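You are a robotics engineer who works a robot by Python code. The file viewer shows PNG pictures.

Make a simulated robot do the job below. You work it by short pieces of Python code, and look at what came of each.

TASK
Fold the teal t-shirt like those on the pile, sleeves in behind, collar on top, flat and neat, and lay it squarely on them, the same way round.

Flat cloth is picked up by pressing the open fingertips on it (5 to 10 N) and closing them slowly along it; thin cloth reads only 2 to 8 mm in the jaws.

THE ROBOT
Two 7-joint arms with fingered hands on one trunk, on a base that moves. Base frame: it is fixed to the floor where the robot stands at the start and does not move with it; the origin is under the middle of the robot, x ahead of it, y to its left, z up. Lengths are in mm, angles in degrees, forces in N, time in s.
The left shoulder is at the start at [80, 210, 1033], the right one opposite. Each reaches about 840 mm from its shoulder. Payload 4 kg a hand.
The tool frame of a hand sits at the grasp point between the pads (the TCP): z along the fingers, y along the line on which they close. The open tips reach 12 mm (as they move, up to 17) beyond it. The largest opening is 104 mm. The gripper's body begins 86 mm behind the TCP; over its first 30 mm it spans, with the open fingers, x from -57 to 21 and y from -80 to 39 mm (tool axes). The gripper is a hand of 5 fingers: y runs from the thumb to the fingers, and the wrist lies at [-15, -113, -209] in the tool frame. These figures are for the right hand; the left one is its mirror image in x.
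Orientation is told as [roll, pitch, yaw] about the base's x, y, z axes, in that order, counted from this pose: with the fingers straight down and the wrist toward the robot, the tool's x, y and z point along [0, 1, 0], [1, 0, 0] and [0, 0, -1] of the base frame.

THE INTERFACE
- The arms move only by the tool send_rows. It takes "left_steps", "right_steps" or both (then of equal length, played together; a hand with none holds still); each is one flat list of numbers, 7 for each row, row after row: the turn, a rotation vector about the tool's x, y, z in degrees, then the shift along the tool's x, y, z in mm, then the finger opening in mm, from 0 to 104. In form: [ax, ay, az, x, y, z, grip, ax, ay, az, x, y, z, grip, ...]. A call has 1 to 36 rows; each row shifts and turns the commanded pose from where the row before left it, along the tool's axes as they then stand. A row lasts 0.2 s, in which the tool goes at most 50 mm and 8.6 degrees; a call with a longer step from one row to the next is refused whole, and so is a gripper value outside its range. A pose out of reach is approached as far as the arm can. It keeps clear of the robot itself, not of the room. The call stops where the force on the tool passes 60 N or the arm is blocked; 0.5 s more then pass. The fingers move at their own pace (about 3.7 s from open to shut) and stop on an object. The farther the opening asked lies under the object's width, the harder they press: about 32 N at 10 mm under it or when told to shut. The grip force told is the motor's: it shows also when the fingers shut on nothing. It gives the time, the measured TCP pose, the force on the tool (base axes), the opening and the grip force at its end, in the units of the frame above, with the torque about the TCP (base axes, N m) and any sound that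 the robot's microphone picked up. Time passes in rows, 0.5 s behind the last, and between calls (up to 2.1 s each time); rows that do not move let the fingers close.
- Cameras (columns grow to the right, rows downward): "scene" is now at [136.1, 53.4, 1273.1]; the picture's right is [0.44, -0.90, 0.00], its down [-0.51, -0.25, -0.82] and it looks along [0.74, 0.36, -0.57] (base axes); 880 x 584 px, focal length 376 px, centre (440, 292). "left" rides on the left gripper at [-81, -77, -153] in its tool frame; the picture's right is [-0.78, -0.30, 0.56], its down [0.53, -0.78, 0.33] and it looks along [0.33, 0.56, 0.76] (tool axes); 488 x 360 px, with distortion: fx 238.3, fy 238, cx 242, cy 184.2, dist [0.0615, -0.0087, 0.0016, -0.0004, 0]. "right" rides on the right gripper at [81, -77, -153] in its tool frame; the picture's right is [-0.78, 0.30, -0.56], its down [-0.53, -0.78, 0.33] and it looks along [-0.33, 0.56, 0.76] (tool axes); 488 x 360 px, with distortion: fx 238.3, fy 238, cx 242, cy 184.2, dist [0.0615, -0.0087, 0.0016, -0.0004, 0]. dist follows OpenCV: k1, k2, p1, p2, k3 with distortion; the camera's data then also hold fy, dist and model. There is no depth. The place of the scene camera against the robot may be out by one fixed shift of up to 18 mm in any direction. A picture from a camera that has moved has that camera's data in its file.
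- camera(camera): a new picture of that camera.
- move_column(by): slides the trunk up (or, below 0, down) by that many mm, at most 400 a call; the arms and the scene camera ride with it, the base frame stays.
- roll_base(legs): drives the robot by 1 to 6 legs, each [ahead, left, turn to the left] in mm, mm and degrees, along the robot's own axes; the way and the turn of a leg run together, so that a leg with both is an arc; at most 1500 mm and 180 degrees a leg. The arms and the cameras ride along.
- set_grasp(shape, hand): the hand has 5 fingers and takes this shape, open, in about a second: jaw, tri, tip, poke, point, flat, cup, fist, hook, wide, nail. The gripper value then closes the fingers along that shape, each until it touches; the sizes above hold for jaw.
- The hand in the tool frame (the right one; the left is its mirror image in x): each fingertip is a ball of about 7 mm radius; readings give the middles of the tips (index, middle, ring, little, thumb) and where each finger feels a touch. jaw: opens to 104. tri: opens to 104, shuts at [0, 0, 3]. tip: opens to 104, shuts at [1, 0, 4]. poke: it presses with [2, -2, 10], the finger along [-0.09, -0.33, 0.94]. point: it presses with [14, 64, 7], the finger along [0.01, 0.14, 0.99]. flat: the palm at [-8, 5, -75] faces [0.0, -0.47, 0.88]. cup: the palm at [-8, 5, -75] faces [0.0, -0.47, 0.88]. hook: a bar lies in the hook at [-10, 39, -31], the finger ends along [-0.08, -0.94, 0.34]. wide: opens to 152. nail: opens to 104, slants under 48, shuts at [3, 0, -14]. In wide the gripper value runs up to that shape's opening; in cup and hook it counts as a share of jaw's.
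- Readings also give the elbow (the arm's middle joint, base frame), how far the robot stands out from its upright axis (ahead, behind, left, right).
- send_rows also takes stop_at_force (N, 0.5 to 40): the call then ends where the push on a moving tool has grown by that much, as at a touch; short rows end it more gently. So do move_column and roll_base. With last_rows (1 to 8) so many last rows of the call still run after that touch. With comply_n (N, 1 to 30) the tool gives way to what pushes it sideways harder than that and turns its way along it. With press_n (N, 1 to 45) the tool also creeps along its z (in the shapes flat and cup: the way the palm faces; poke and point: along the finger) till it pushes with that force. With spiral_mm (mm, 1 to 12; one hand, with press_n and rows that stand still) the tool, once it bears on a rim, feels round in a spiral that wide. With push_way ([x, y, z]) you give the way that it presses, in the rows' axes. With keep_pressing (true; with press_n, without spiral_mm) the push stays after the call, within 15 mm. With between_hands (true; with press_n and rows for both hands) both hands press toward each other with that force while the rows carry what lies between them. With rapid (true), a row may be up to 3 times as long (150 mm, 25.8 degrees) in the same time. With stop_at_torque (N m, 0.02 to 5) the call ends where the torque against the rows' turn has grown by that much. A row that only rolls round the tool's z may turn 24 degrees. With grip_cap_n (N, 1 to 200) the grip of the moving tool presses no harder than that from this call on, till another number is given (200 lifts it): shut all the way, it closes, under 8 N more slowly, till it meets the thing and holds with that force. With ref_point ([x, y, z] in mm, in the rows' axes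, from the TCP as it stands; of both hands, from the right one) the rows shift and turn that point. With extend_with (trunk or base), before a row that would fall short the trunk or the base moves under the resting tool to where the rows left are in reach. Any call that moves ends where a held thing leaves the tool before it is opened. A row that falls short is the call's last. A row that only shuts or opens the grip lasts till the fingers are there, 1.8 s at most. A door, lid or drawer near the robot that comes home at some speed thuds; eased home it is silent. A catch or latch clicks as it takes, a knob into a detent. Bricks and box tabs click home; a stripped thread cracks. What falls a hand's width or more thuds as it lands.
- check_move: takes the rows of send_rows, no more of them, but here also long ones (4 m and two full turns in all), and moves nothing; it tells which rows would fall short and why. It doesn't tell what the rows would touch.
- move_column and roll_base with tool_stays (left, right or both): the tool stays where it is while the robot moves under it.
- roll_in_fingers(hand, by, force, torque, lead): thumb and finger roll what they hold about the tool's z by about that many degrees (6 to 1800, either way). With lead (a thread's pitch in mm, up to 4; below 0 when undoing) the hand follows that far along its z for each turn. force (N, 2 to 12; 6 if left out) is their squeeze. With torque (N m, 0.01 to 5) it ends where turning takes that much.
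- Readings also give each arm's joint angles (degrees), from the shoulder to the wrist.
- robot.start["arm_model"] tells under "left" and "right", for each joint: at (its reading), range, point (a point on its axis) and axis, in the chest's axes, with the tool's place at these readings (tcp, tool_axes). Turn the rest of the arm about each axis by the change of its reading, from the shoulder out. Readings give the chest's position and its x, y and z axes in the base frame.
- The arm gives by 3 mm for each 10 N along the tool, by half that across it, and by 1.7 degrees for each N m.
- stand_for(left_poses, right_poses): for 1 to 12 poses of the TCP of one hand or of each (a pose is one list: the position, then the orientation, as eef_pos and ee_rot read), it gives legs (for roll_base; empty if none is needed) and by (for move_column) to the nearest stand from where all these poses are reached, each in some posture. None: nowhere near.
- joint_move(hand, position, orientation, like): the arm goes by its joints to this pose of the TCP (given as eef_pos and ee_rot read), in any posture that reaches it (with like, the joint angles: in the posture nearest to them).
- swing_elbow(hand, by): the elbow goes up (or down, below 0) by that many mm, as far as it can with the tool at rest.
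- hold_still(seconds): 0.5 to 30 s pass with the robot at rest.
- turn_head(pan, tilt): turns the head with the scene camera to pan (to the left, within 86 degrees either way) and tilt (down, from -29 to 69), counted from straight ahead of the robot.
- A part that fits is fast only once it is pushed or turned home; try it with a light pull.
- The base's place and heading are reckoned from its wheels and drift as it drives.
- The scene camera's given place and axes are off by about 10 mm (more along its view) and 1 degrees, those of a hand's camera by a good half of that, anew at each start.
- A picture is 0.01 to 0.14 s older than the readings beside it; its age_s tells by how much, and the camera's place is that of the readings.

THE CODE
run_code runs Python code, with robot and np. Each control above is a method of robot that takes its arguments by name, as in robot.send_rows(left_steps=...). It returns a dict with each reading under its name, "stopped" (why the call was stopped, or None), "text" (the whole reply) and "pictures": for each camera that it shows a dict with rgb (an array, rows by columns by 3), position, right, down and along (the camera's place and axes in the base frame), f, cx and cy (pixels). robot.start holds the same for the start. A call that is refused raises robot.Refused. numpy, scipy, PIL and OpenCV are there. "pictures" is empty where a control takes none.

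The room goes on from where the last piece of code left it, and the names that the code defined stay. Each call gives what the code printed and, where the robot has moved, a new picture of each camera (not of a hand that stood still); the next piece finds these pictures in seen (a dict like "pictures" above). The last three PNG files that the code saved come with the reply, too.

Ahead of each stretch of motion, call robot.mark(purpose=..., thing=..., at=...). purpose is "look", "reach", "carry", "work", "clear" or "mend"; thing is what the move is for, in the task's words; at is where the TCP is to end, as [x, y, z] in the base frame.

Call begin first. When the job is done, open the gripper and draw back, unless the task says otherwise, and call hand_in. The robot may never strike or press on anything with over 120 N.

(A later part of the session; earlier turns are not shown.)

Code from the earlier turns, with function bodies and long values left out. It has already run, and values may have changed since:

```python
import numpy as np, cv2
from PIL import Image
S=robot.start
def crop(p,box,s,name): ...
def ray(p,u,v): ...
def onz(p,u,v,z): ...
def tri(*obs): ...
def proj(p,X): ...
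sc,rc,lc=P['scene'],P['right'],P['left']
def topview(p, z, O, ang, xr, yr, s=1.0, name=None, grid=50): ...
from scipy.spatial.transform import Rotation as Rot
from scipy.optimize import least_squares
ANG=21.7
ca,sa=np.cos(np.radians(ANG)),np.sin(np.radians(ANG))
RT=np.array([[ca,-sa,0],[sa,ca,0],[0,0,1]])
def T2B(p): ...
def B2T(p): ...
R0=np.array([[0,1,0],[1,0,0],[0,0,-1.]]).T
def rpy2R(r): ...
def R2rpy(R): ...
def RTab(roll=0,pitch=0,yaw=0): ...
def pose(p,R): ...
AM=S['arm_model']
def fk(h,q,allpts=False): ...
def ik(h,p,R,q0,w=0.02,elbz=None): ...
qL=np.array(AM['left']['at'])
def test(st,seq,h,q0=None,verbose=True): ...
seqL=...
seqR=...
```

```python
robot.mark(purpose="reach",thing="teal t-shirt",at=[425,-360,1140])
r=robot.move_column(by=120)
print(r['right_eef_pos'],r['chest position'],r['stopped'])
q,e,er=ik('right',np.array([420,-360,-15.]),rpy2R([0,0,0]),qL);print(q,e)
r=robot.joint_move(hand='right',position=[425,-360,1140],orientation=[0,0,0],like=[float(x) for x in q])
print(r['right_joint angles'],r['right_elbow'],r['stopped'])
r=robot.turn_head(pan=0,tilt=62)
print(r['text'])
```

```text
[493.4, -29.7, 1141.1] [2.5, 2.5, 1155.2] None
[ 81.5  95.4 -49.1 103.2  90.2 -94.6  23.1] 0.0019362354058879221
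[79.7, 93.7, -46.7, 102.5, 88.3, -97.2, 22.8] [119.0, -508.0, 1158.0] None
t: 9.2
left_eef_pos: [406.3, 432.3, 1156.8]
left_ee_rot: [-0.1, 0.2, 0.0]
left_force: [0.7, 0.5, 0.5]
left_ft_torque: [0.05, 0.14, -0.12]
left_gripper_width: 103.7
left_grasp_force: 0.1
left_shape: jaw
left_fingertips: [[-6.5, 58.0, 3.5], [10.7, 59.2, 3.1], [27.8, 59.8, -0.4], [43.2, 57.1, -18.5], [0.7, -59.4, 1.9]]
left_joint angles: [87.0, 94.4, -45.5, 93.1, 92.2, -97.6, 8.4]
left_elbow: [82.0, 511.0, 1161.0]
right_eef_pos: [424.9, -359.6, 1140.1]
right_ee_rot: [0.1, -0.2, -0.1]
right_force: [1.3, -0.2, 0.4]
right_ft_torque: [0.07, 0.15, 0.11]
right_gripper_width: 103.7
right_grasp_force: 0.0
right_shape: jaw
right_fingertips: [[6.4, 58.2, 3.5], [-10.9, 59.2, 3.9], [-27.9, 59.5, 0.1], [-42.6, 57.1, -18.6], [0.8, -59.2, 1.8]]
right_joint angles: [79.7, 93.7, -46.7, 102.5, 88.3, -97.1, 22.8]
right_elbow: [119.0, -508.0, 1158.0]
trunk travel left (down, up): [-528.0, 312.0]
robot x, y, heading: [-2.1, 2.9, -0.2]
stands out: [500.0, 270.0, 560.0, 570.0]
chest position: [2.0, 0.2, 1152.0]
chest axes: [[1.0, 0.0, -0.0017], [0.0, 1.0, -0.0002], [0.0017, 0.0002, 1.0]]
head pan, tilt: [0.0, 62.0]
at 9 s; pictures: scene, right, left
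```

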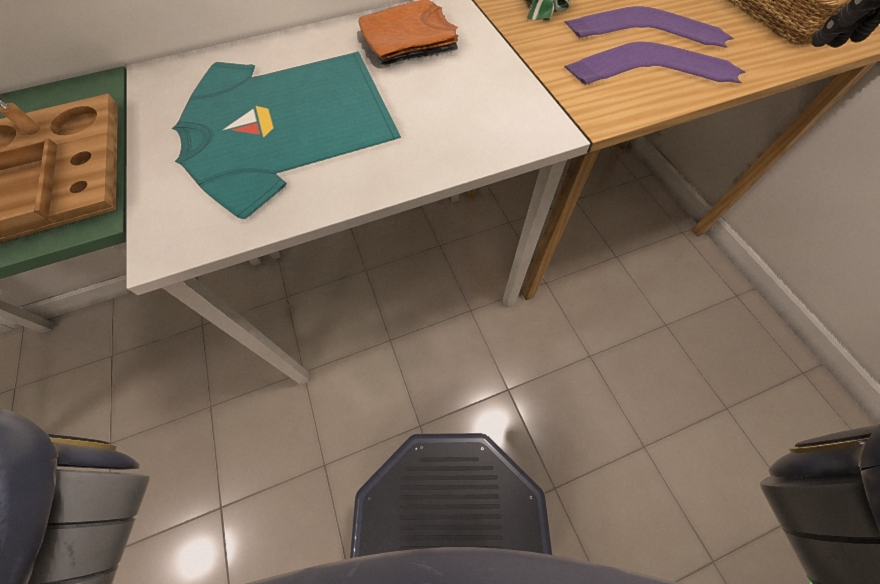

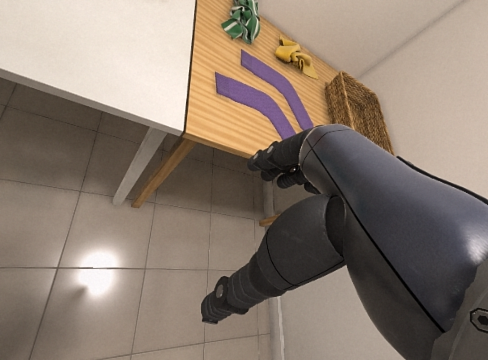

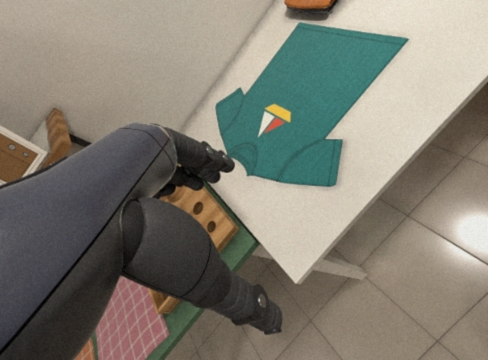

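```python
P1={k:dict(v) for k,v in seen.items()}
s1,r1,l1=P1['scene'],P1['right'],P1['left']
print({k:v for k,v in s1.items() if k!='rgb'})
for z in (150,250,350):
    print(z,[onz(s1,*q,z).round() for q in [(414,434),(484,434),(356,494),(544,490)]])
for z in (1100,1200): print('chest',z,onz(s1,450,548,z).round())
print('legs',B2T(onz(s1,303,382,0)).round(),B2T(onz(s1,510,305,0)).round())
print('corners',[B2T(onz(s1,*q,800)).round() for q in [(127,288),(590,145),(126,65)]])
print('right cam corner',B2T(onz(r1,183,131,800)).round(),'left cam',B2T(onz(l1,298,282,800)).round())
print(tri((r1,183,131),(s1,590,145)),tri((l1,298,282),(s1,127,288),(lc,270,281.5)))
topview(s1,802,(0,0),ANG,(500,1300),(-700,450),1.2,'a.png')
topview(l1,802,(0,0),ANG,(500,1300),(-700,450),1.2,'b.png');
```

```text
{'position': array([ 112.2,    0.3, 1344.9]), 'right': array([ 0., -1.,  0.]), 'down': array([-0.9, -0. , -0.5]), 'along': array([ 0.5,  0. , -0.9]), 'f': 376.3, 'cx': 440.0, 'cy': 292.0, 'age_s': 0.096}
150 [array([265.,  78., 150.]), array([ 265., -132.,  150.]), array([106., 235., 150.]), array([ 117., -292.,  150.])]
250 [array([252.,  72., 250.]), array([ 252., -121.,  250.]), array([107., 215., 250.]), array([ 116., -268.,  250.])]
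350 [array([239.,  65., 350.]), array([ 239., -109.,  350.]), array([107., 196., 350.]), array([ 116., -243.,  350.])]
chest 1100 [  85.   -5. 1100.]
chest 1200 [  96.   -3. 1200.]
legs [609. 287.   0.] [ 610. -542.    0.]
corners [array([570., 329., 800.]), array([ 578., -563.,  800.]), array([1228.,  327.,  800.])]
right cam corner [ 580. -545.  800.] left cam [582. 344. 800.]
(array([ 714. , -292.2,  829.8]), [2.2, 2.2]) (array([419.8, 546.2, 772.8]), [2.4, 5.1, 4.8])
at 9 s; pictures: a.png, b.png
```

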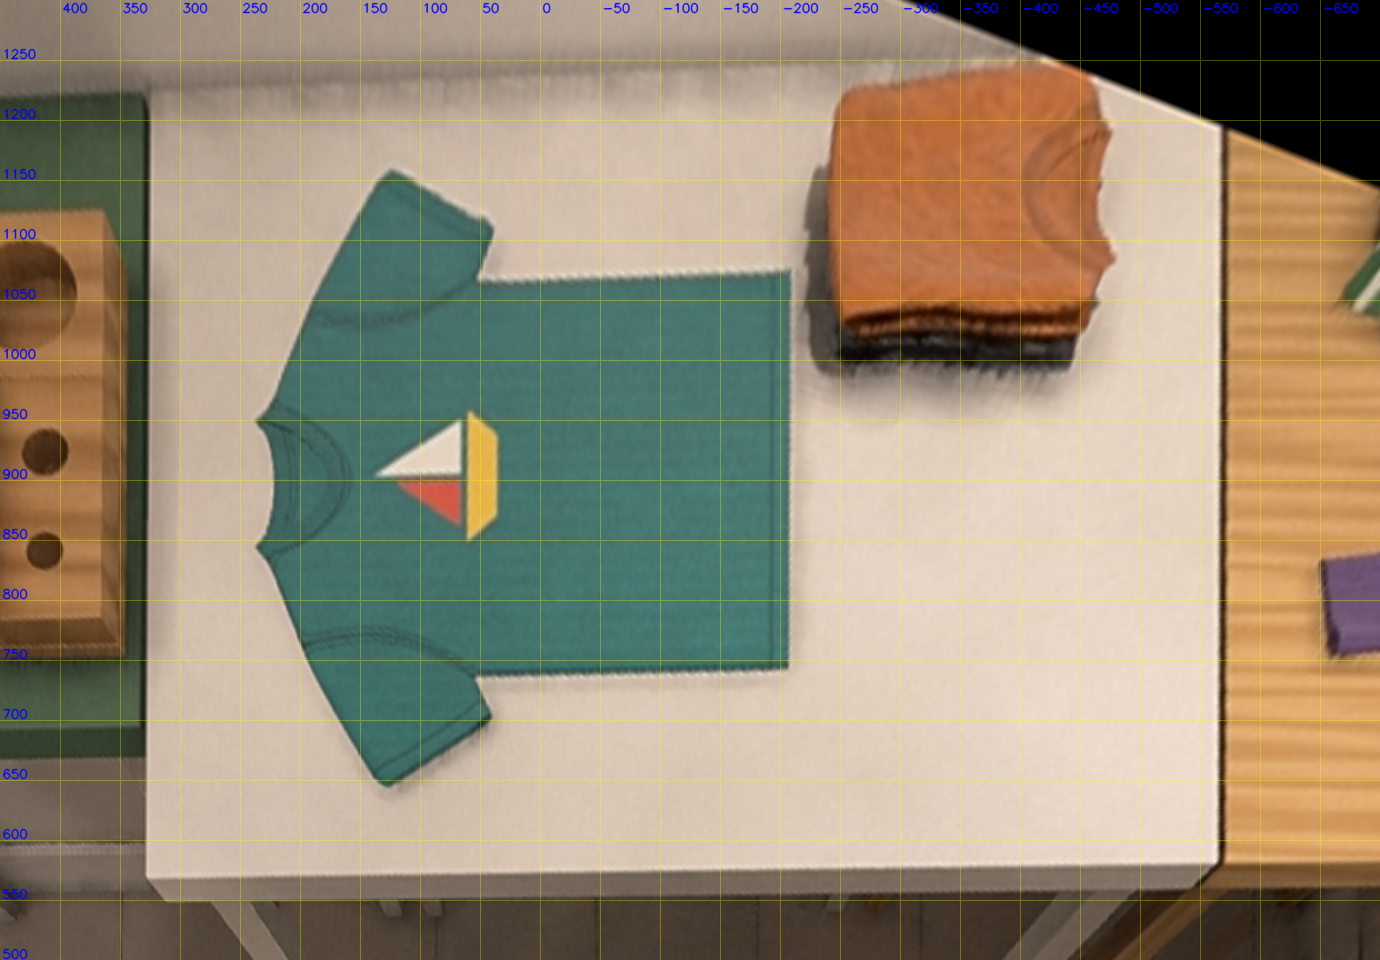

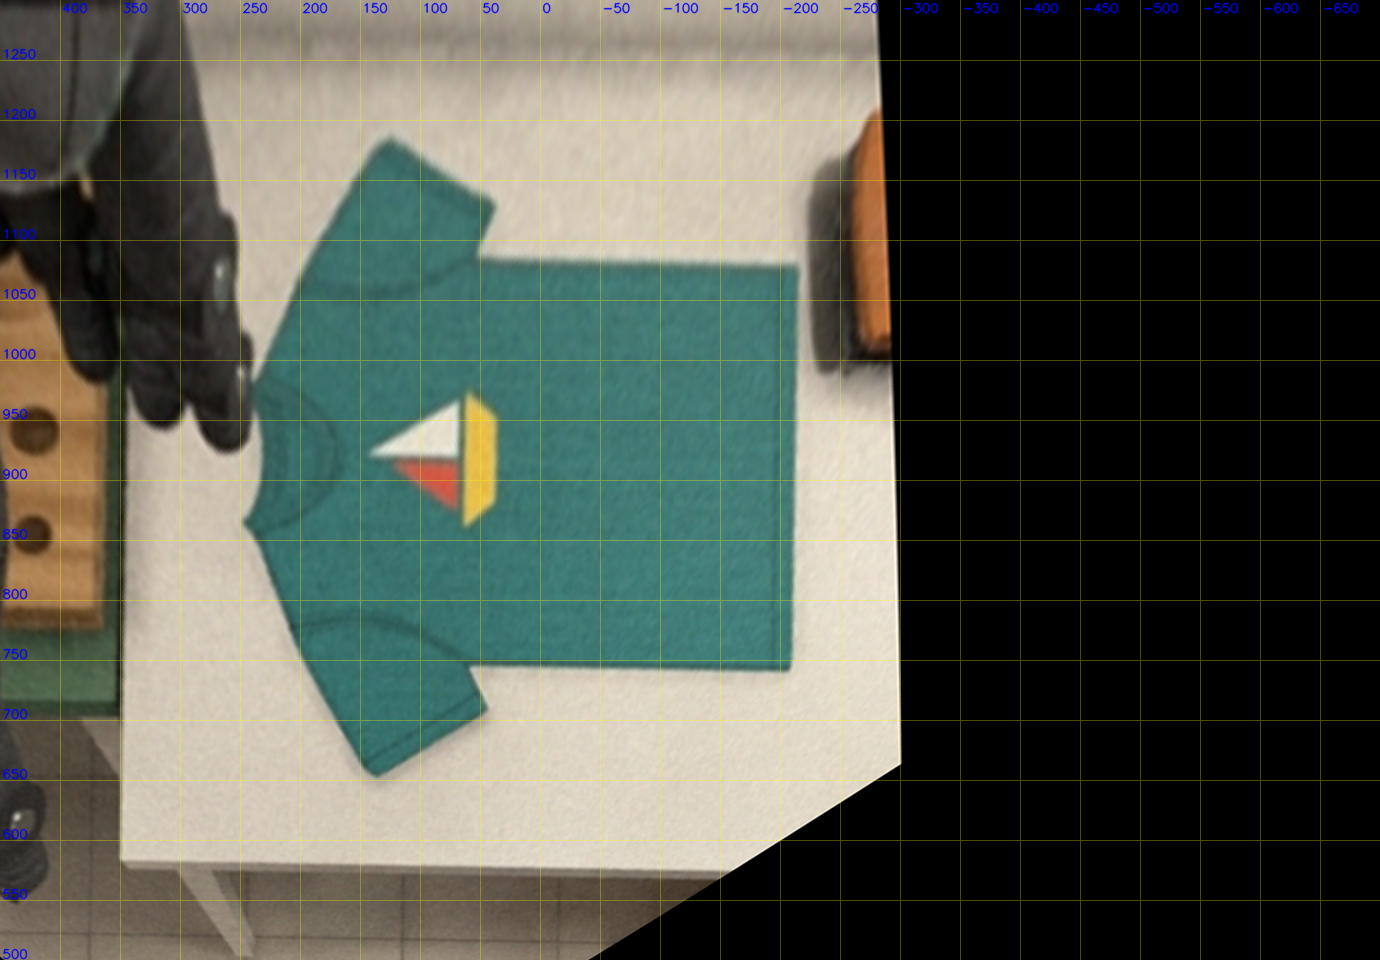

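```python
tgt=T2B([350,0,0])[:2]-np.array([-2.1,2.9]);th=21.7
hh=np.radians(th/2-0.2)
v=np.array([[np.cos(hh),np.sin(hh)],[-np.sin(hh),np.cos(hh)]])@tgt/np.sinc(np.radians(th/2)/np.pi)
print(v)
robot.mark(purpose="reach",thing="teal t-shirt",at=[float(x) for x in T2B([775,-360,1140])])
r=robot.roll_base(legs=[[float(v[0]),float(v[1]),th]])
print(r['text'])
```

```text
[347.1  64.2]
t: 12.1
left_eef_pos: [540.4, 681.8, 1156.1]
left_ee_rot: [-0.1, 0.3, 21.8]
left_force: [2.1, 1.6, -0.6]
left_ft_torque: [-0.24, 0.26, 0.12]
left_gripper_width: 103.7
left_grasp_force: 0.1
left_shape: jaw
left_fingertips: [[-6.5, 58.0, 3.5], [10.7, 59.2, 3.1], [27.8, 59.8, -0.4], [43.2, 57.1, -18.5], [0.7, -59.4, 1.9]]
left_joint angles: [86.9, 94.4, -45.5, 93.0, 92.2, -97.6, 8.4]
left_elbow: [209.0, 633.0, 1161.0]
right_eef_pos: [852.8, -46.5, 1139.6]
right_ee_rot: [0.1, 0.1, 21.8]
right_force: [-1.0, 0.2, 1.1]
right_ft_torque: [-0.22, -0.16, -0.03]
right_gripper_width: 103.7
right_grasp_force: 0.1
right_shape: jaw
right_fingertips: [[6.4, 58.2, 3.5], [-10.9, 59.2, 3.9], [-27.9, 59.5, 0.1], [-42.6, 57.1, -18.6], [0.8, -59.2, 1.8]]
right_joint angles: [79.6, 93.8, -46.9, 102.2, 88.3, -97.2, 22.7]
right_elbow: [623.0, -298.0, 1158.0]
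trunk travel left (down, up): [-527.0, 313.0]
robot x, y, heading: [323.9, 130.6, 21.6]
stands out: [500.0, 270.0, 560.0, 570.0]
chest position: [325.5, 130.2, 1151.9]
chest axes: [[0.9283, 0.3719, -0.0025], [-0.3719, 0.9283, -0.0003], [0.0022, 0.0012, 1.0]]
head pan, tilt: [0.0, 62.0]
at 12 s; pictures: scene, right, left
```

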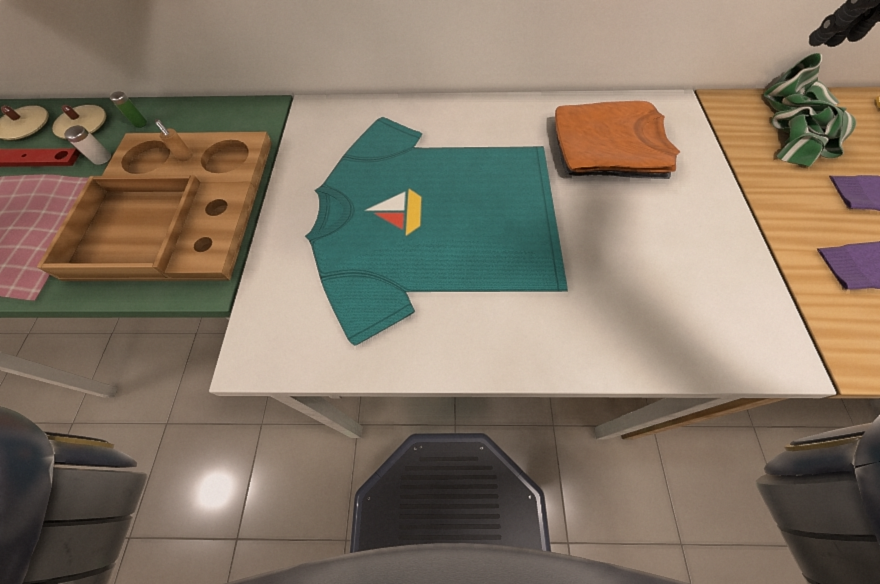

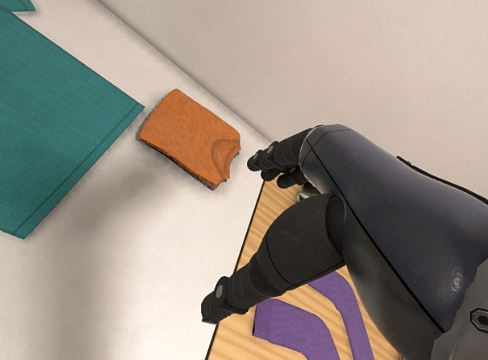

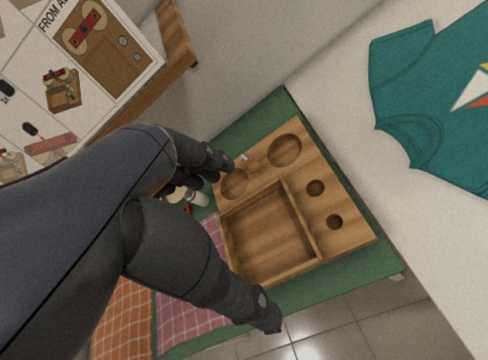

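```python
P2={k:dict(v) for k,v in seen.items()}
def avg(cam,n=4):
    ps=[robot.camera(camera=cam)['pictures'][cam] for _ in range(n)]
    p=dict(ps[-1]);p['rgb']=np.mean([q['rgb'].astype(float) for q in ps],0).round().astype(np.uint8);return p
for c in ('scene','left','right'): P2[c]=avg(c)
s2,r2,l2=P2['scene'],P2['right'],P2['left']
def gcrop(p,box,s,name,step=10,gain=1.0,pts=None):
    a=(p['rgb'] if isinstance(p,dict) else p)
    x0,y0,x1,y1=box
    im=cv2.resize(np.clip(a[y0:y1,x0:x1].astype(float)*gain,0,255).astype(np.uint8),None,fx=s,fy=s,interpolation=cv2.INTER_CUBIC)
    for x in range((x0//step+1)*step,x1,step):
        X=int((x-x0+.5)*s);cv2.line(im,(X,0),(X,6),(255,0,0),1)
        if x%(2*step)==0: cv2.putText(im,str(x),(X-12,18),0,0.4,(0,0,255),1,cv2.LINE_AA)
    for y in range((y0//step+1)*step,y1,step):
        Y=int((y-y0+.5)*s);cv2.line(im,(0,Y),(6,Y),(255,0,0),1)
        if y%(2*step)==0: cv2.putText(im,str(y),(8,Y+4),0,0.4,(0,0,255),1,cv2.LINE_AA)
    if pts is not None:
        for u,v in pts: cv2.circle(im,(int((u-x0+.5)*s),int((v-y0+.5)*s)),3,(255,0,255),-1)
    Image.fromarray(im).save(name)
gcrop(s2,(290,90,700,360),3.6,'a.png',gain=1.2)
gcrop(r2,(0,60,280,260),5,'b.png')
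gcrop(l2,(340,0,488,220),5,'c.png',gain=1.3)
```

```text
at 12 s; pictures: a.png, b.png, c.png
```

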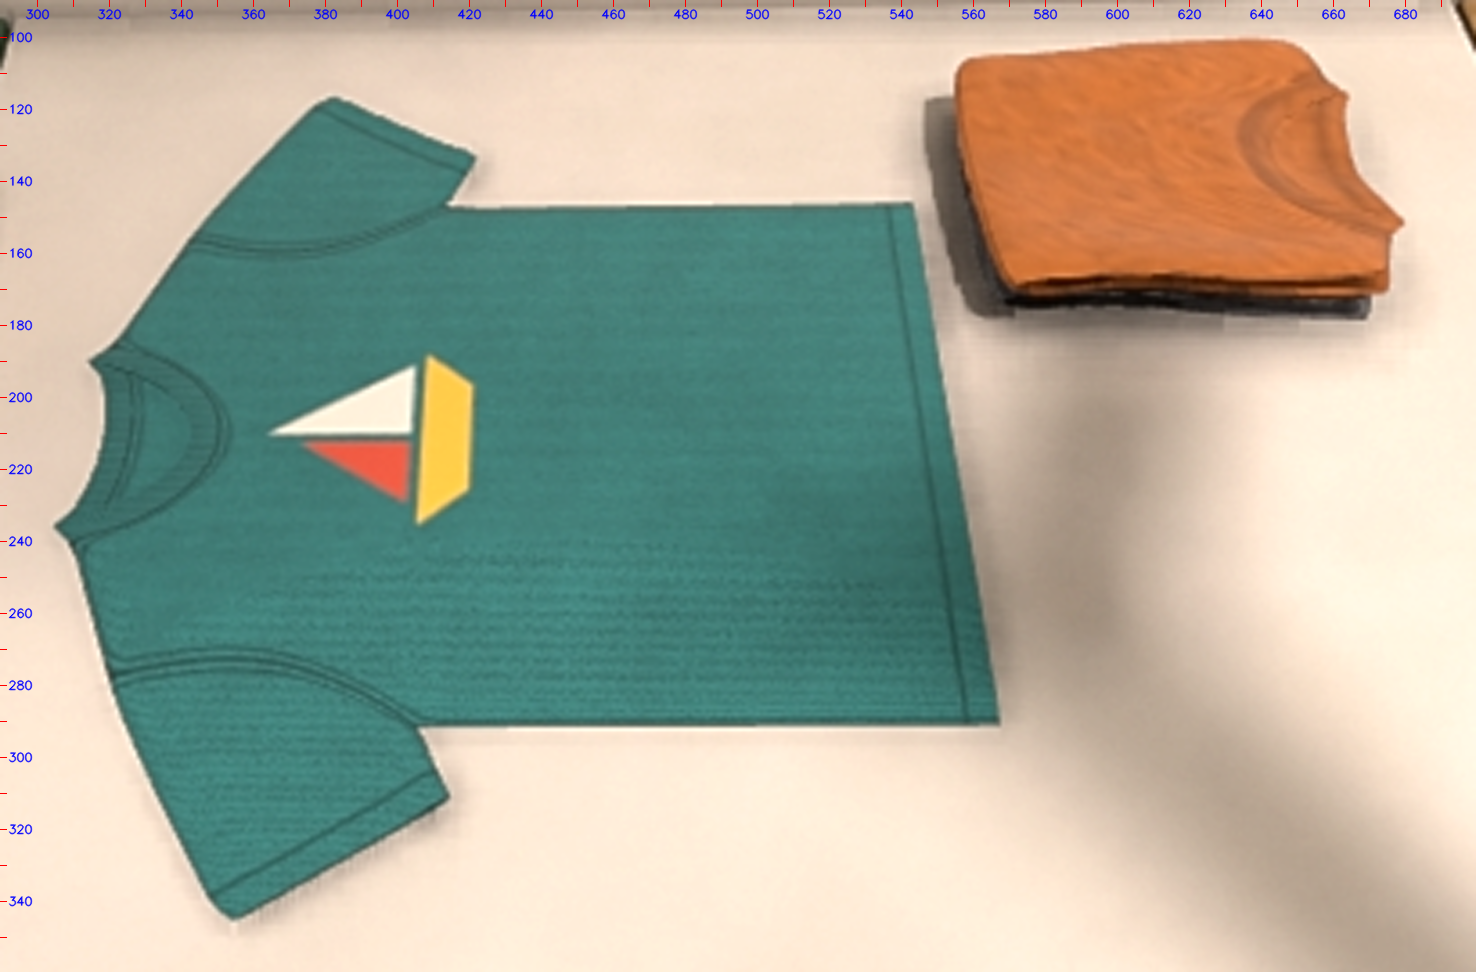

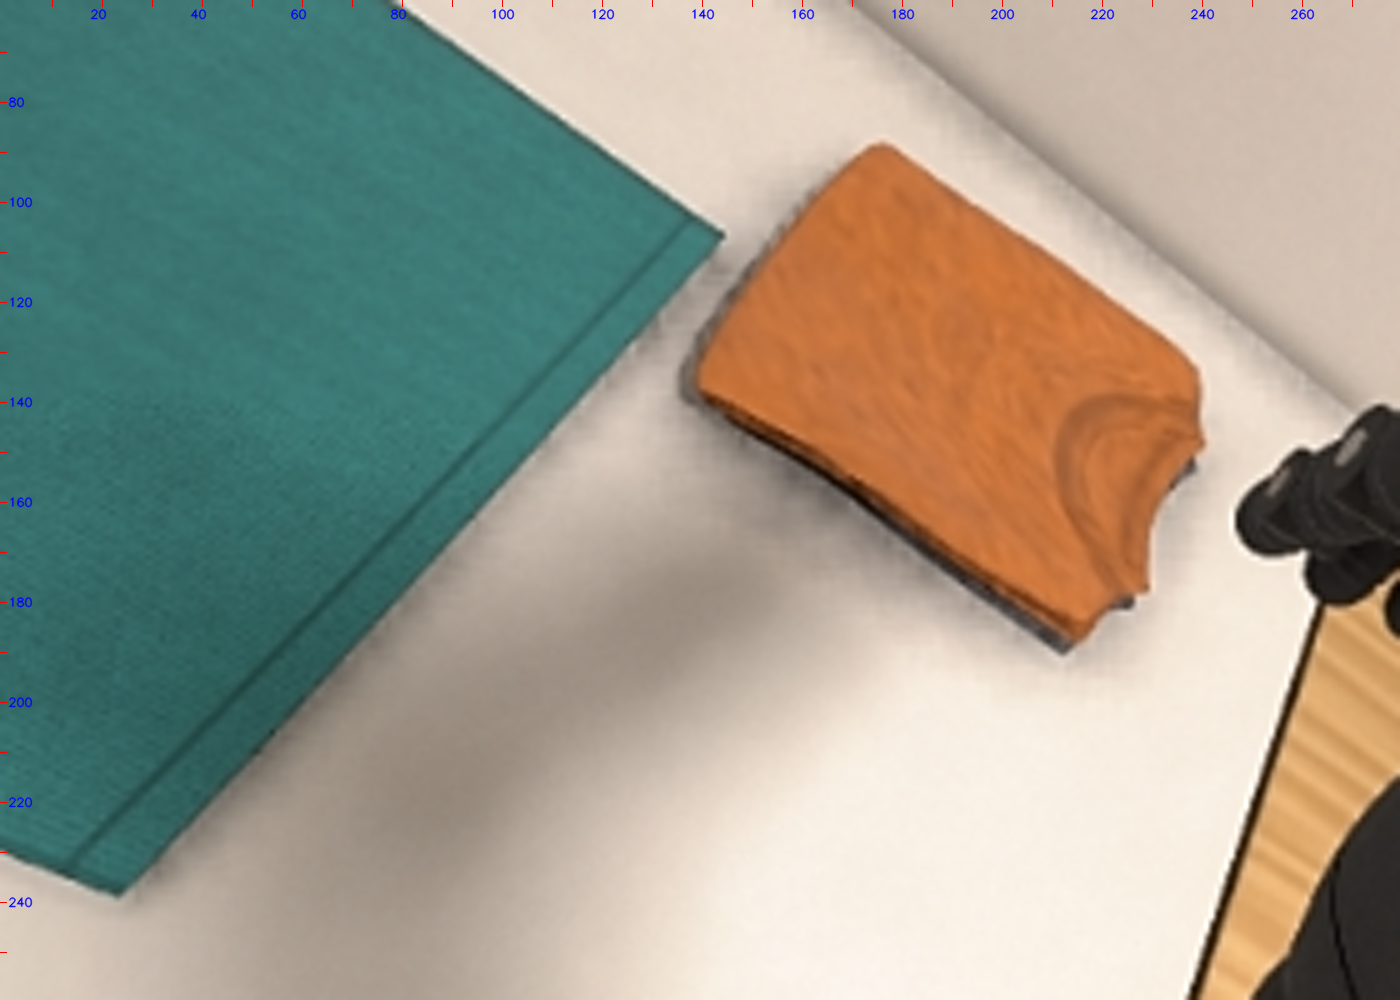

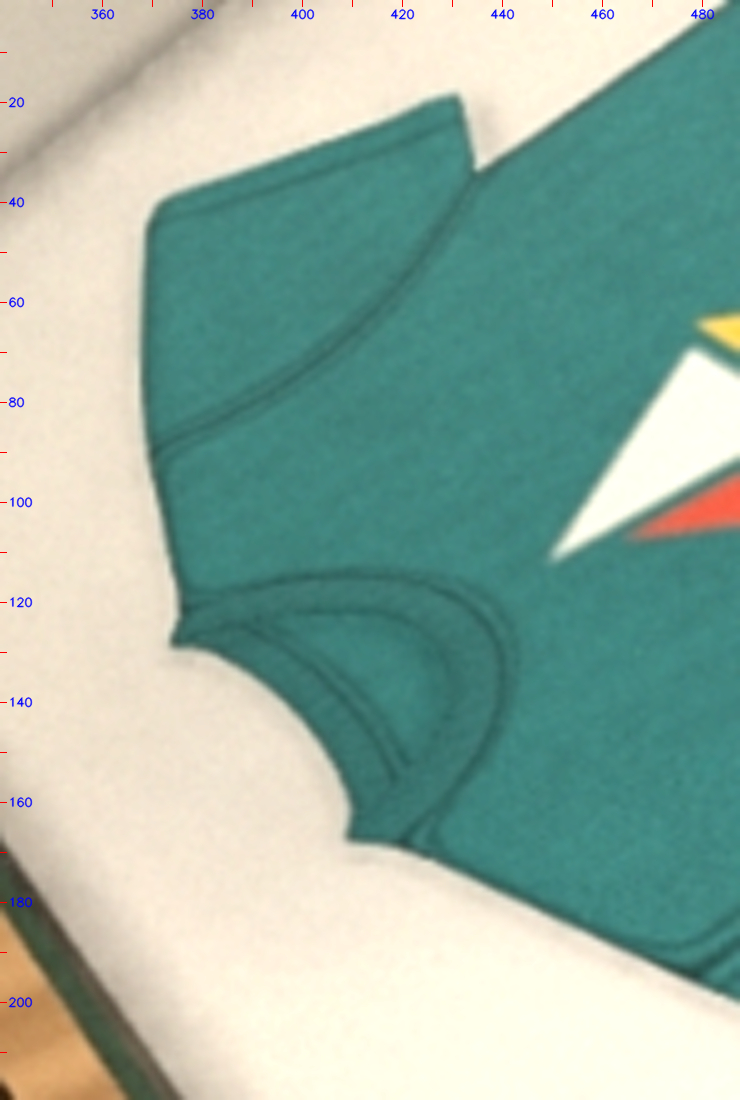

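```python
OBS=[]
def add(p,cam,stand,d):
    for k,uv in d.items(): OBS.append((p,cam,stand,k,np.array(uv,float)))
add(s2,'scene',1,dict(cf=(314.2,190.1),cn=(304.5,235.6),af=(413.4,146.7),kf=(422,133.1),an=(405.6,291.4),kn=(414.8,311.2),hf=(543.1,145.9),hn=(567.6,290.9),sail=(363.4,210.3),uf=(408.1,187.8),un=(405.3,235.6),pn=(679.8,151.2),pf=(664.2,115.9),pb=(669.8,177.8),tl=(209,391),tr=(835,394)))
add(r2,'right',1,dict(hf=(144.7,106.5),hn=(23.5,239.1),pn=(229.1,177.9),pf=(240.7,148.1),pb=(212.3,190.5),kf=(35,11.5)))
add(l2,'left',1,dict(kf=(431.3,18.1),af=(434.7,33.9),cf=(373.3,128.9),cn=(408.9,167.5),sail=(449.3,112.3),uf=(478.3,63.9)))
add(lc,'left',0,dict(kf=(217.3,59.5),af=(221.3,68),cf=(198.8,137.3),an=(307.8,108),kn=(327.3,107.5),sail=(233.3,113.8),uf=(241.5,80.3),un=(269,93.8),tl=(269,281.5)))
add(sc,'scene',0,dict(cf=(371.5,252.3),cn=(360.8,275),af=(448.8,234),kf=(454.3,226.3),an=(436.3,308.3),kn=(441.8,319.3),hf=(545.8,236.5),hn=(568,313.3),sail=(407.8,263.5),uf=(442.5,253.3),un=(438,277.8),pn=(650.2,237.6),pf=(636.2,220.8),pb=(646.1,254.9),tl=(268,361)))
add(rc,'right',0,dict(hn=(169.8,92.7),pn=(271.3,43.7),pf=(269,18.7),pb=(261,58.3)))
add(s1,'scene',0,dict(tl=(126.5,288),tr=(590,145),hf=(359,52.5),hn=(400,137),kn=(286.5,184),sail=(222.5,129.5),cn=(175,162),cf=(171,128),kf=(254,65)))
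add(l1,'left',0,dict(tl=(298,282),hn=(409,39),hf=(298.5,22.5),kn=(342,139),sail=(258,138),kf=(240,87)))
add(r1,'right',0,dict(tr=(183,131)))
CAL={'scene':np.zeros(6),'left':np.zeros(6),'right':np.zeros(6),'sh':np.zeros(3)}
def cal(p,cam,C=None,odo=None):
    C=CAL if C is None else C
    M=np.array([p['right'],p['down'],p['along']]).T
    U,_,Vt=np.linalg.svd(M);M=U@Vt
    pos=np.array(p['position'])+M@C[cam][3:]
    if cam=='scene': pos=pos+C['sh']
    M=M@Rot.from_rotvec(np.radians(C[cam][:3])).as_matrix()
    if odo is not None:
        Rz=Rot.from_euler('z',odo[2],degrees=True).as_matrix();pos=Rz@pos+[odo[0],odo[1],0];M=Rz@M
    q=dict(p);q['position']=pos;q['right'],q['down'],q['along']=M.T;return q
FLAT=['cf','cn','af','an','hf','hn','sail','uf','un']
def BA(ztab=None,nst=2,ref=1):
    names=sorted({o[3] for o in OBS});X0=[]
    for n in names:
        o=[o for o in OBS if o[3]==n][0];X0.append(onz(o[0],*o[4],803))
    def un(x):
        C={'scene':x[:6],'left':x[6:12],'right':x[12:18],'sh':x[18:21]}
        od=x[22:22+3*nst].reshape(-1,3)
        return C,x[21],od,dict(zip(names,x[22+3*nst:].reshape(-1,3)))
    def f(x):
        C,z,od,X=un(x);e=[];cache={}
        for p,cam,st,k,uv in OBS:
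            if id(p) not in cache: cache[id(p)]=cal(p,cam,C,od[st])
            e+=list((proj(cache[id(p)],X[k])[0]-uv)/0.6)
        e+=list(C['scene']/[.8,.8,.8,6,6,10])+list(C['left']/[.45,.45,.45,3,3,5])+list(C['right']/[.45,.45,.45,3,3,5])+list(C['sh']/9)
        for i in range(nst): e+=list(od[i]/([.01,.01,.001] if i==ref else [6,6,.4]))
        for k in FLAT: e.append((X[k][2]-z-3)/1.0)
        for k in ('tl','tr'): e.append((X[k][2]-z)/0.5)
        if ztab is not None: e.append((z-ztab)/0.5)
        return e
    x0=np.r_[np.zeros(21),800,np.zeros(3*nst),np.ravel(X0)]
    r=least_squares(f,x0,x_scale='jac');C,z,od,X=un(r.x)
    res=r.fun[:2*len(OBS)].reshape(-1,2)*.6
    print('rms',np.sqrt((res**2).mean()),'z',z,'odo',od.round(2).tolist());print({k:v.round(2).tolist() for k,v in C.items()})
    for o,e in zip(OBS,res):
        if np.abs(e).max()>1.2: print('  out',o[1:4],e)
    return C,z,X
CAL,zt,LM=BA()
for k,v in LM.items(): print(k,B2T(v))
```

```text
rms 0.3612737523859533 z 808.7703049396285 odo [[2.59, 2.27, 0.06], [-0.0, -0.0, -0.0]]
{'scene': [-0.35, -0.88, 0.79, -7.43, 1.79, -7.65], 'left': [-0.12, -0.03, -0.29, -1.18, 1.13, 4.16], 'right': [-0.06, -0.16, 0.69, 2.72, 4.08, -1.57], 'sh': [5.51, -4.96, 2.23]}
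af [1075.8   64.7  811.5]
an [743.   67.2 811.9]
cf [964.6 251.9 811.8]
cn [857.9 252.5 811. ]
hf [1071.3 -196.7  811.5]
hn [ 741.1 -192.4  812.7]
kf [1110.5   48.7  816. ]
kn [707.8  52.4 812.2]
pb [ 975.1 -420.   817.3]
pf [1115.9 -436.3  841.9]
pn [1015.6 -437.2  842.8]
sail [912.4 151.1 812.3]
tl [583.9 347.3 808.7]
tr [ 574.8 -541.6  808.6]
uf [964.5  71.3 812.5]
un [854.6  72.9 811.9]
at 12 s; pictures: none, as the robot has not moved
```

```python
topview(cal(s2,'scene'),812,(0,0),ANG,(560,1260),(-560,360),1.5,'a.png')
a=topview(cal(s2,'scene'),842,(0,0),ANG,(940,1240),(-480,-180),2.5,grid=20)
b=topview(cal(r2,'right'),842,(0,0),ANG,(940,1240),(-480,-180),2.5,grid=20)
Image.fromarray(np.hstack([a,b])).save('b.png')
```

```text
at 12 s; pictures: a.png, b.png
```

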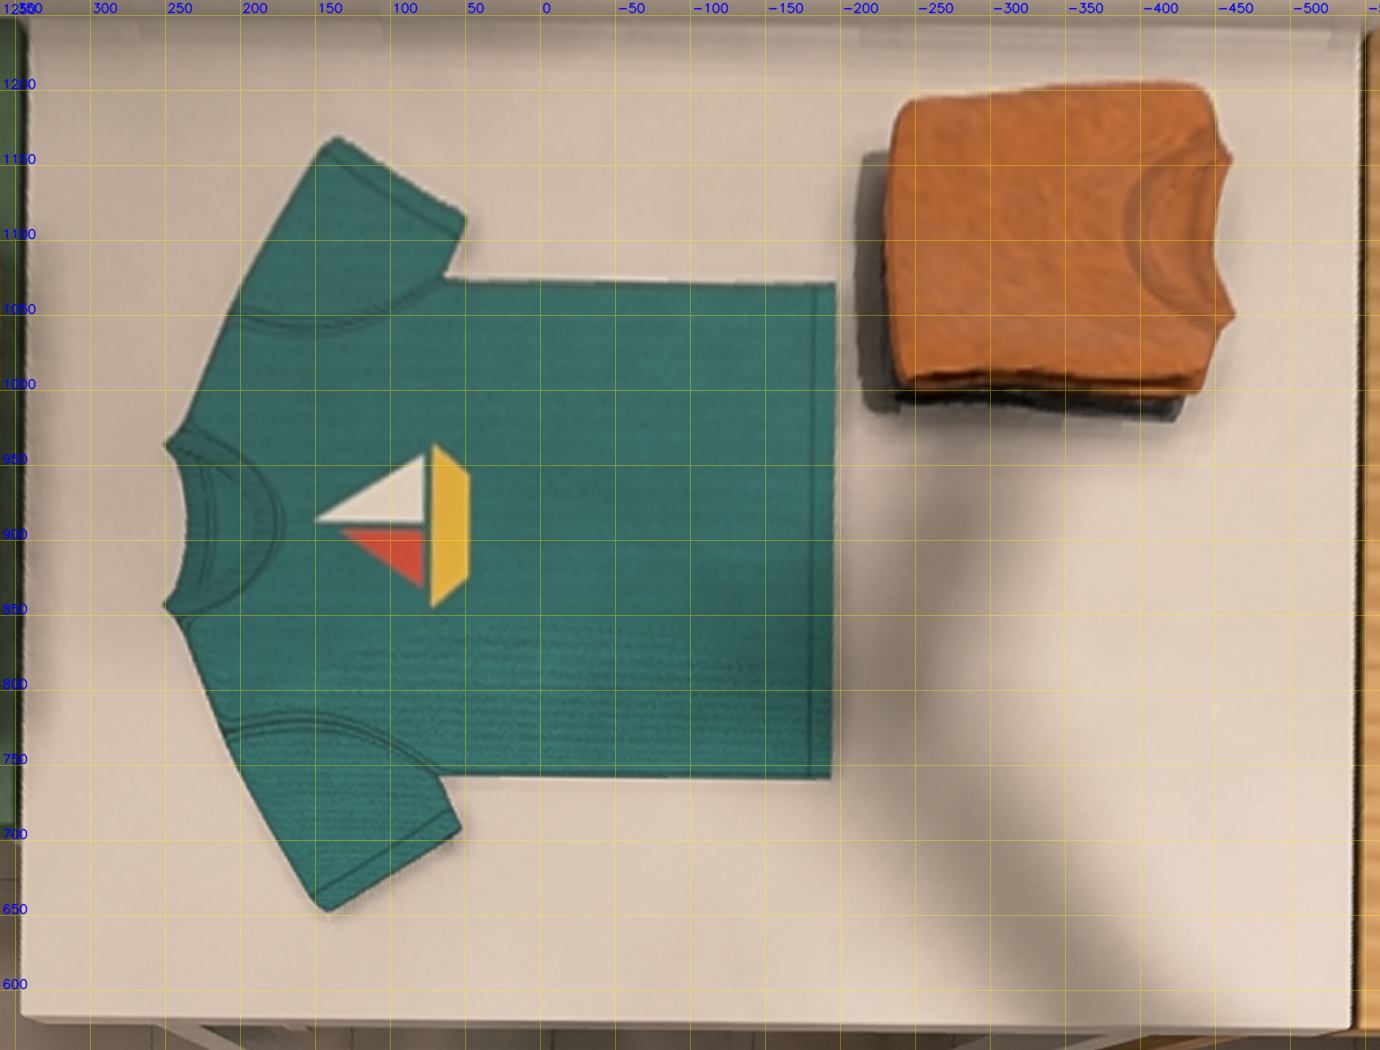

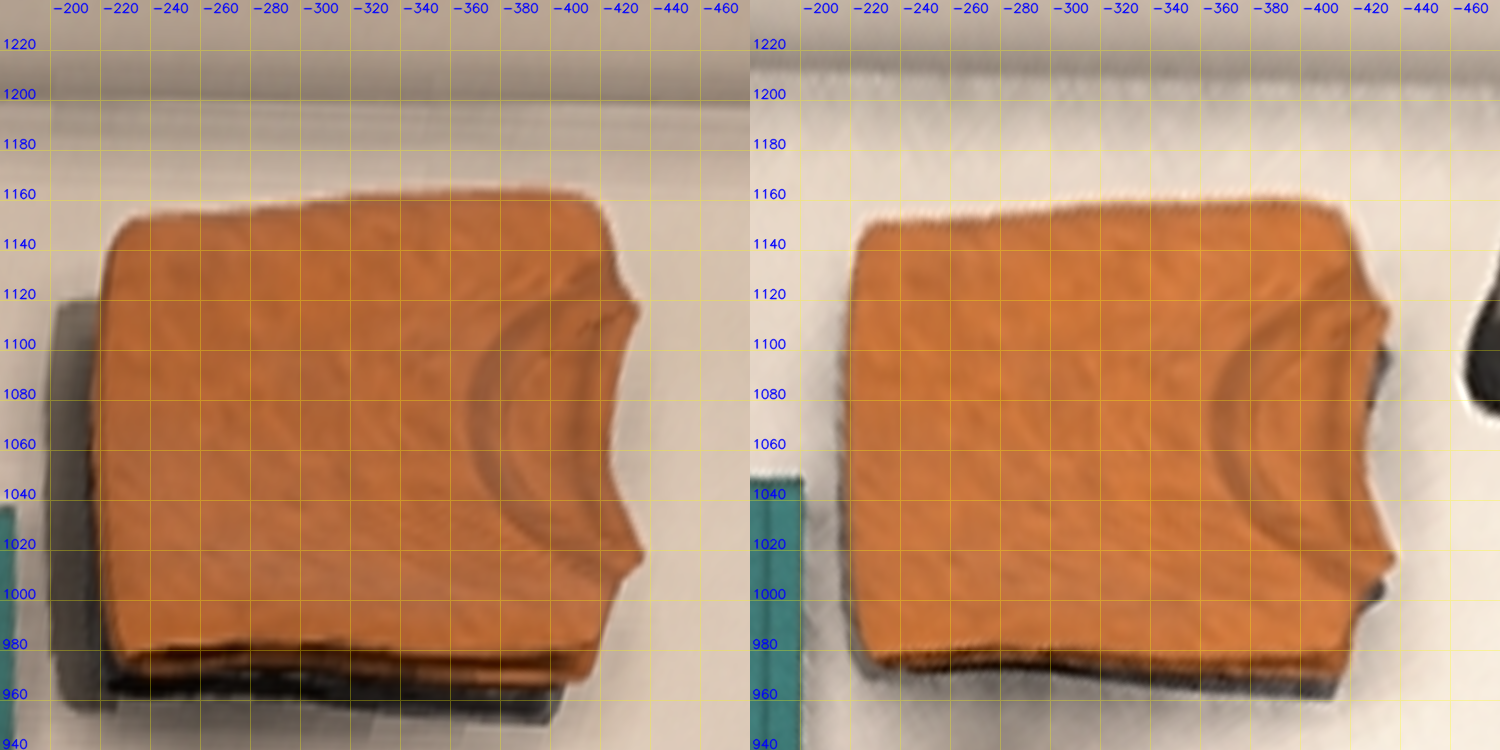

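```python
from scipy.spatial.transform import Slerp
from scipy.interpolate import PchipInterpolator, CubicSpline
LAST=r
def cur(h):
    return B2T(LAST[h+'_eef_pos']), RT.T@rpy2R(LAST[h+'_ee_rot'])
def mkrows(h,ps,Rs,gs):
    p,R=cur(h);out=[]
    for p1,R1,g in zip(ps,Rs,gs):
        rv=np.degrees(Rot.from_matrix(R.T@R1).as_rotvec());sh=R.T@(np.array(p1,float)-p)
        out+=list(rv)+list(sh)+[g];p,R=np.array(p1,float),R1
    return [float(x) for x in out]
def ease(n,k=0.25):
    t=(np.arange(n)+.5)/n;v=np.minimum(1,np.minimum(t,1-t)/k*0.85+0.15);s=np.cumsum(v);return s/s[-1]
def path(h,wps,n,g,u=None,k=0.25):
    # wps: [(pos, rpy)] in the table frame; smooth curve from the present pose
    p0,R0_=cur(h);Ps=np.array([p0]+[w[0] for w in wps],float)
    Rs=[R0_]+[rpy2R(w[1]) for w in wps]
    if u is None:
        d=np.linalg.norm(np.diff(Ps,axis=0),axis=1)+1e-3;u=np.r_[0,np.cumsum(d)]/d.sum()
    s=np.clip(ease(n,k),0,1);u=np.array(u,float);u[-1]=1
    ps=PchipInterpolator(u,Ps)(s) if len(wps)>1 else Ps[0]+np.outer(s,Ps[1]-Ps[0])
    rs=Slerp(u,Rot.from_matrix(np.array(Rs)))(s).as_matrix()
    gs=[g]*n if np.isscalar(g) else list(g)
    return mkrows(h,ps,rs,gs)
def mx(rows):
    a=np.array(rows).reshape(-1,7);return round(np.linalg.norm(a[:,3:6],axis=1).max(),1),round(np.linalg.norm(a[:,:3],axis=1).max(),1)
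def show(r=None):
    r=LAST if r is None else r
    print('t',r['t'],'stopped',r['stopped'],'chest',B2T(r['chest position']))
    for h in('left','right'):
        print(h,B2T(r[h+'_eef_pos']),R2rpy(RT.T@rpy2R(r[h+'_ee_rot'])),'F',RT.T@np.array(r[h+'_force']),'w',r[h+'_gripper_width'],'gf',r[h+'_grasp_force'],'q',np.round(r[h+'_joint angles']),'elb',B2T(r[h+'_elbow']).round())
    for l in r['text'].split('\n'):
        if any(k in l.lower() for k in('touch','sound','short','feel','mean','press')): print('   ',l)
def send(L=None,R=None,**kw):
    global LAST
    a={}
    if L is not None:a['left_steps']=L
    if R is not None:a['right_steps']=R
    LAST=robot.send_rows(**a,**kw);show();return LAST
def chk(L=None,R=None):
    a={}
    if L is not None:a['left_steps']=L;print('L max',mx(L))
    if R is not None:a['right_steps']=R;print('R max',mx(R))
    print(robot.check_move(**a)['text'])
def mark(purpose,thing,at): robot.mark(purpose=purpose,thing=thing,at=[float(round(x,1)) for x in T2B(at)])
show()
L=path('left',[((960,240,980),(0,0,0)),((1002,200,875),(0,0,0))],13,46)
R=path('right',[((960,-195,980),(0,0,0)),((998,-164,875),(0,0,0))],13,46)
chk(L,R)
```

```text
t 12.1 stopped None chest [ 350.6    0.6 1151.9]
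left [ 754.2  433.7 1156.1] [-0.1  0.3  0.1] F [ 2.5  0.7 -0.6] w 103.7 gf 0.1 q [ 87.  94. -46.  93.  92. -98.   8.] elb [ 428.  511. 1161.]
right [ 775.2 -358.5 1139.6] [0.1 0.1 0.1] F [-0.9  0.6  1.1] w 103.7 gf 0.1 q [ 80.  94. -47. 102.  88. -97.  23.] elb [ 469. -507. 1158.]
L max (np.float64(46.9), np.float64(0.0))
R max (np.float64(42.9), np.float64(0.0))
every row is in reach
left fingertips at the last pose, as now bent (base frame): [[912.0, 571.0, 874.0], [906.0, 588.0, 873.0], [901.0, 604.0, 877.0], [893.0, 617.0, 896.0], [801.0, 534.0, 874.0]]
right fingertips at the last pose, as now bent (base frame): [[1039.0, 243.0, 873.0], [1046.0, 228.0, 872.0], [1053.0, 212.0, 876.0], [1056.0, 197.0, 895.0], [933.0, 194.0, 874.0]]
at 12 s; pictures: scene
```

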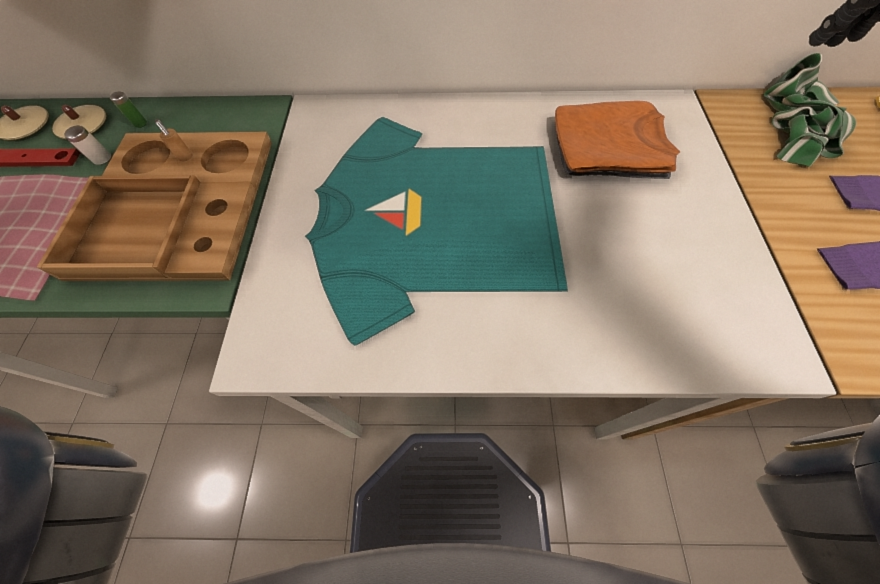

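```python
mark("reach","teal t-shirt",(1002,200,822))
send(L,R)
print(LAST['left_fingertips'],LAST['right_fingertips'])
```

```text
t 15.8 stopped None chest [ 351.7    0.3 1152.9]
left [1000.5  200.1  876.9] [0.  0.  0.1] F [0.7 0.5 0. ] w 45.8 gf 0.0 q [ 37.  75. -84.  72.  51. -61.  40.] elb [ 647.  400. 1076.]
right [ 996.9 -164.2  875.6] [0.1 0.1 0.1] F [ 0.7 -1.2  0. ] w 45.5 gf 0.0 q [ 33.  75. -84.  73.  49. -63.  45.] elb [ 660. -384. 1073.]
[[-5.4, 29.8, 4.1], [11.1, 29.7, 3.6], [27.2, 30.2, -0.6], [42.3, 32.3, -12.3], [-0.1, -30.9, 3.3]] [[6.1, 30.2, 3.3], [-10.6, 30.2, 4.3], [-26.5, 31.1, 0.4], [-42.9, 33.0, -12.0], [-0.9, -30.3, 3.5]]
at 16 s; pictures: scene, right, left
```

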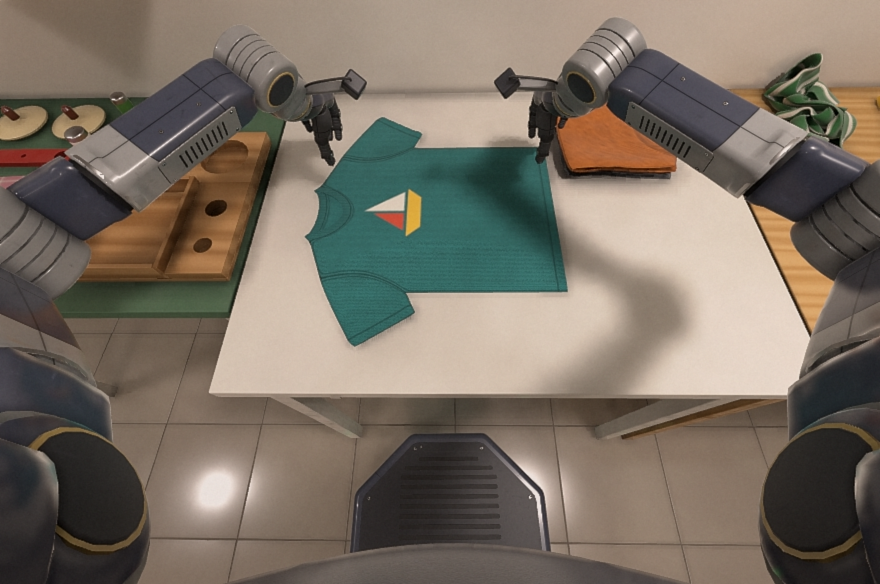

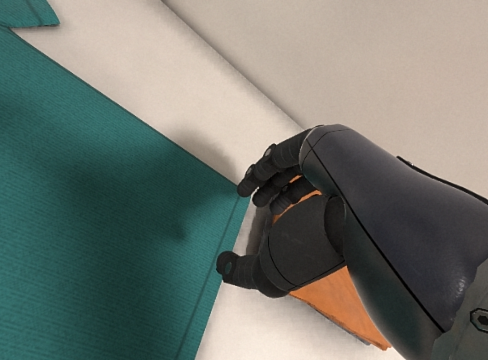

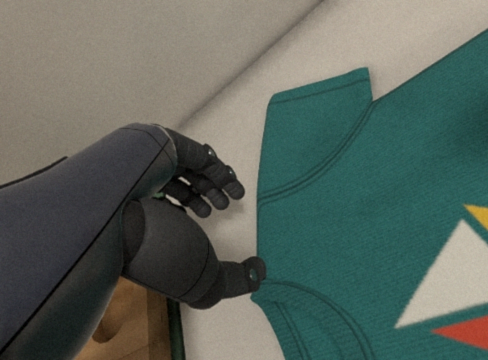

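```python
P3={c:avg(c,3) for c in ('scene','left','right')}
s3,l3,r3=P3['scene'],P3['left'],P3['right']
print({k:proj(cal(l3,'left'),LM[k])[0] for k in ['kf','af','cf','sail','uf']})
print({k:proj(cal(r3,'right'),LM[k])[0] for k in ['kf','af','hf']})
def tips(h,r=None):
    r=LAST if r is None else r
    return np.array(r[h+'_eef_pos'])+np.array(r[h+'_fingertips'])@rpy2R(r[h+'_ee_rot']).T
gcrop(l3,(200,40,488,350),4,'a.png',gain=1.4,pts=np.vstack([proj(cal(l3,'left'),[LM[k] for k in ['kf','af','cf','sail','uf']]),proj(cal(l3,'left'),tips('left'))]))
gcrop(r3,(0,0,330,330),4,'b.png',gain=1.2,pts=np.vstack([proj(cal(r3,'right'),[LM[k] for k in ['kf','af','hf']]),proj(cal(r3,'right'),tips('right'))]))
gcrop(s3,(290,80,590,200),5,'c.png',gain=1.4,pts=proj(cal(s3,'scene'),np.vstack([tips('left'),tips('right')])))
```

```text
{'kf': array([365.2,  68.7]), 'af': array([370.5, 103.6]), 'cf': array([248.9, 300.6]), 'sail': array([391.6, 330.2]), 'uf': array([459.6, 206. ])}
{'kf': array([56.6, 18.5]), 'af': array([ 4.3, 24.5]), 'hf': array([251.4, 193.2])}
at 16 s; pictures: a.png, b.png, c.png
```

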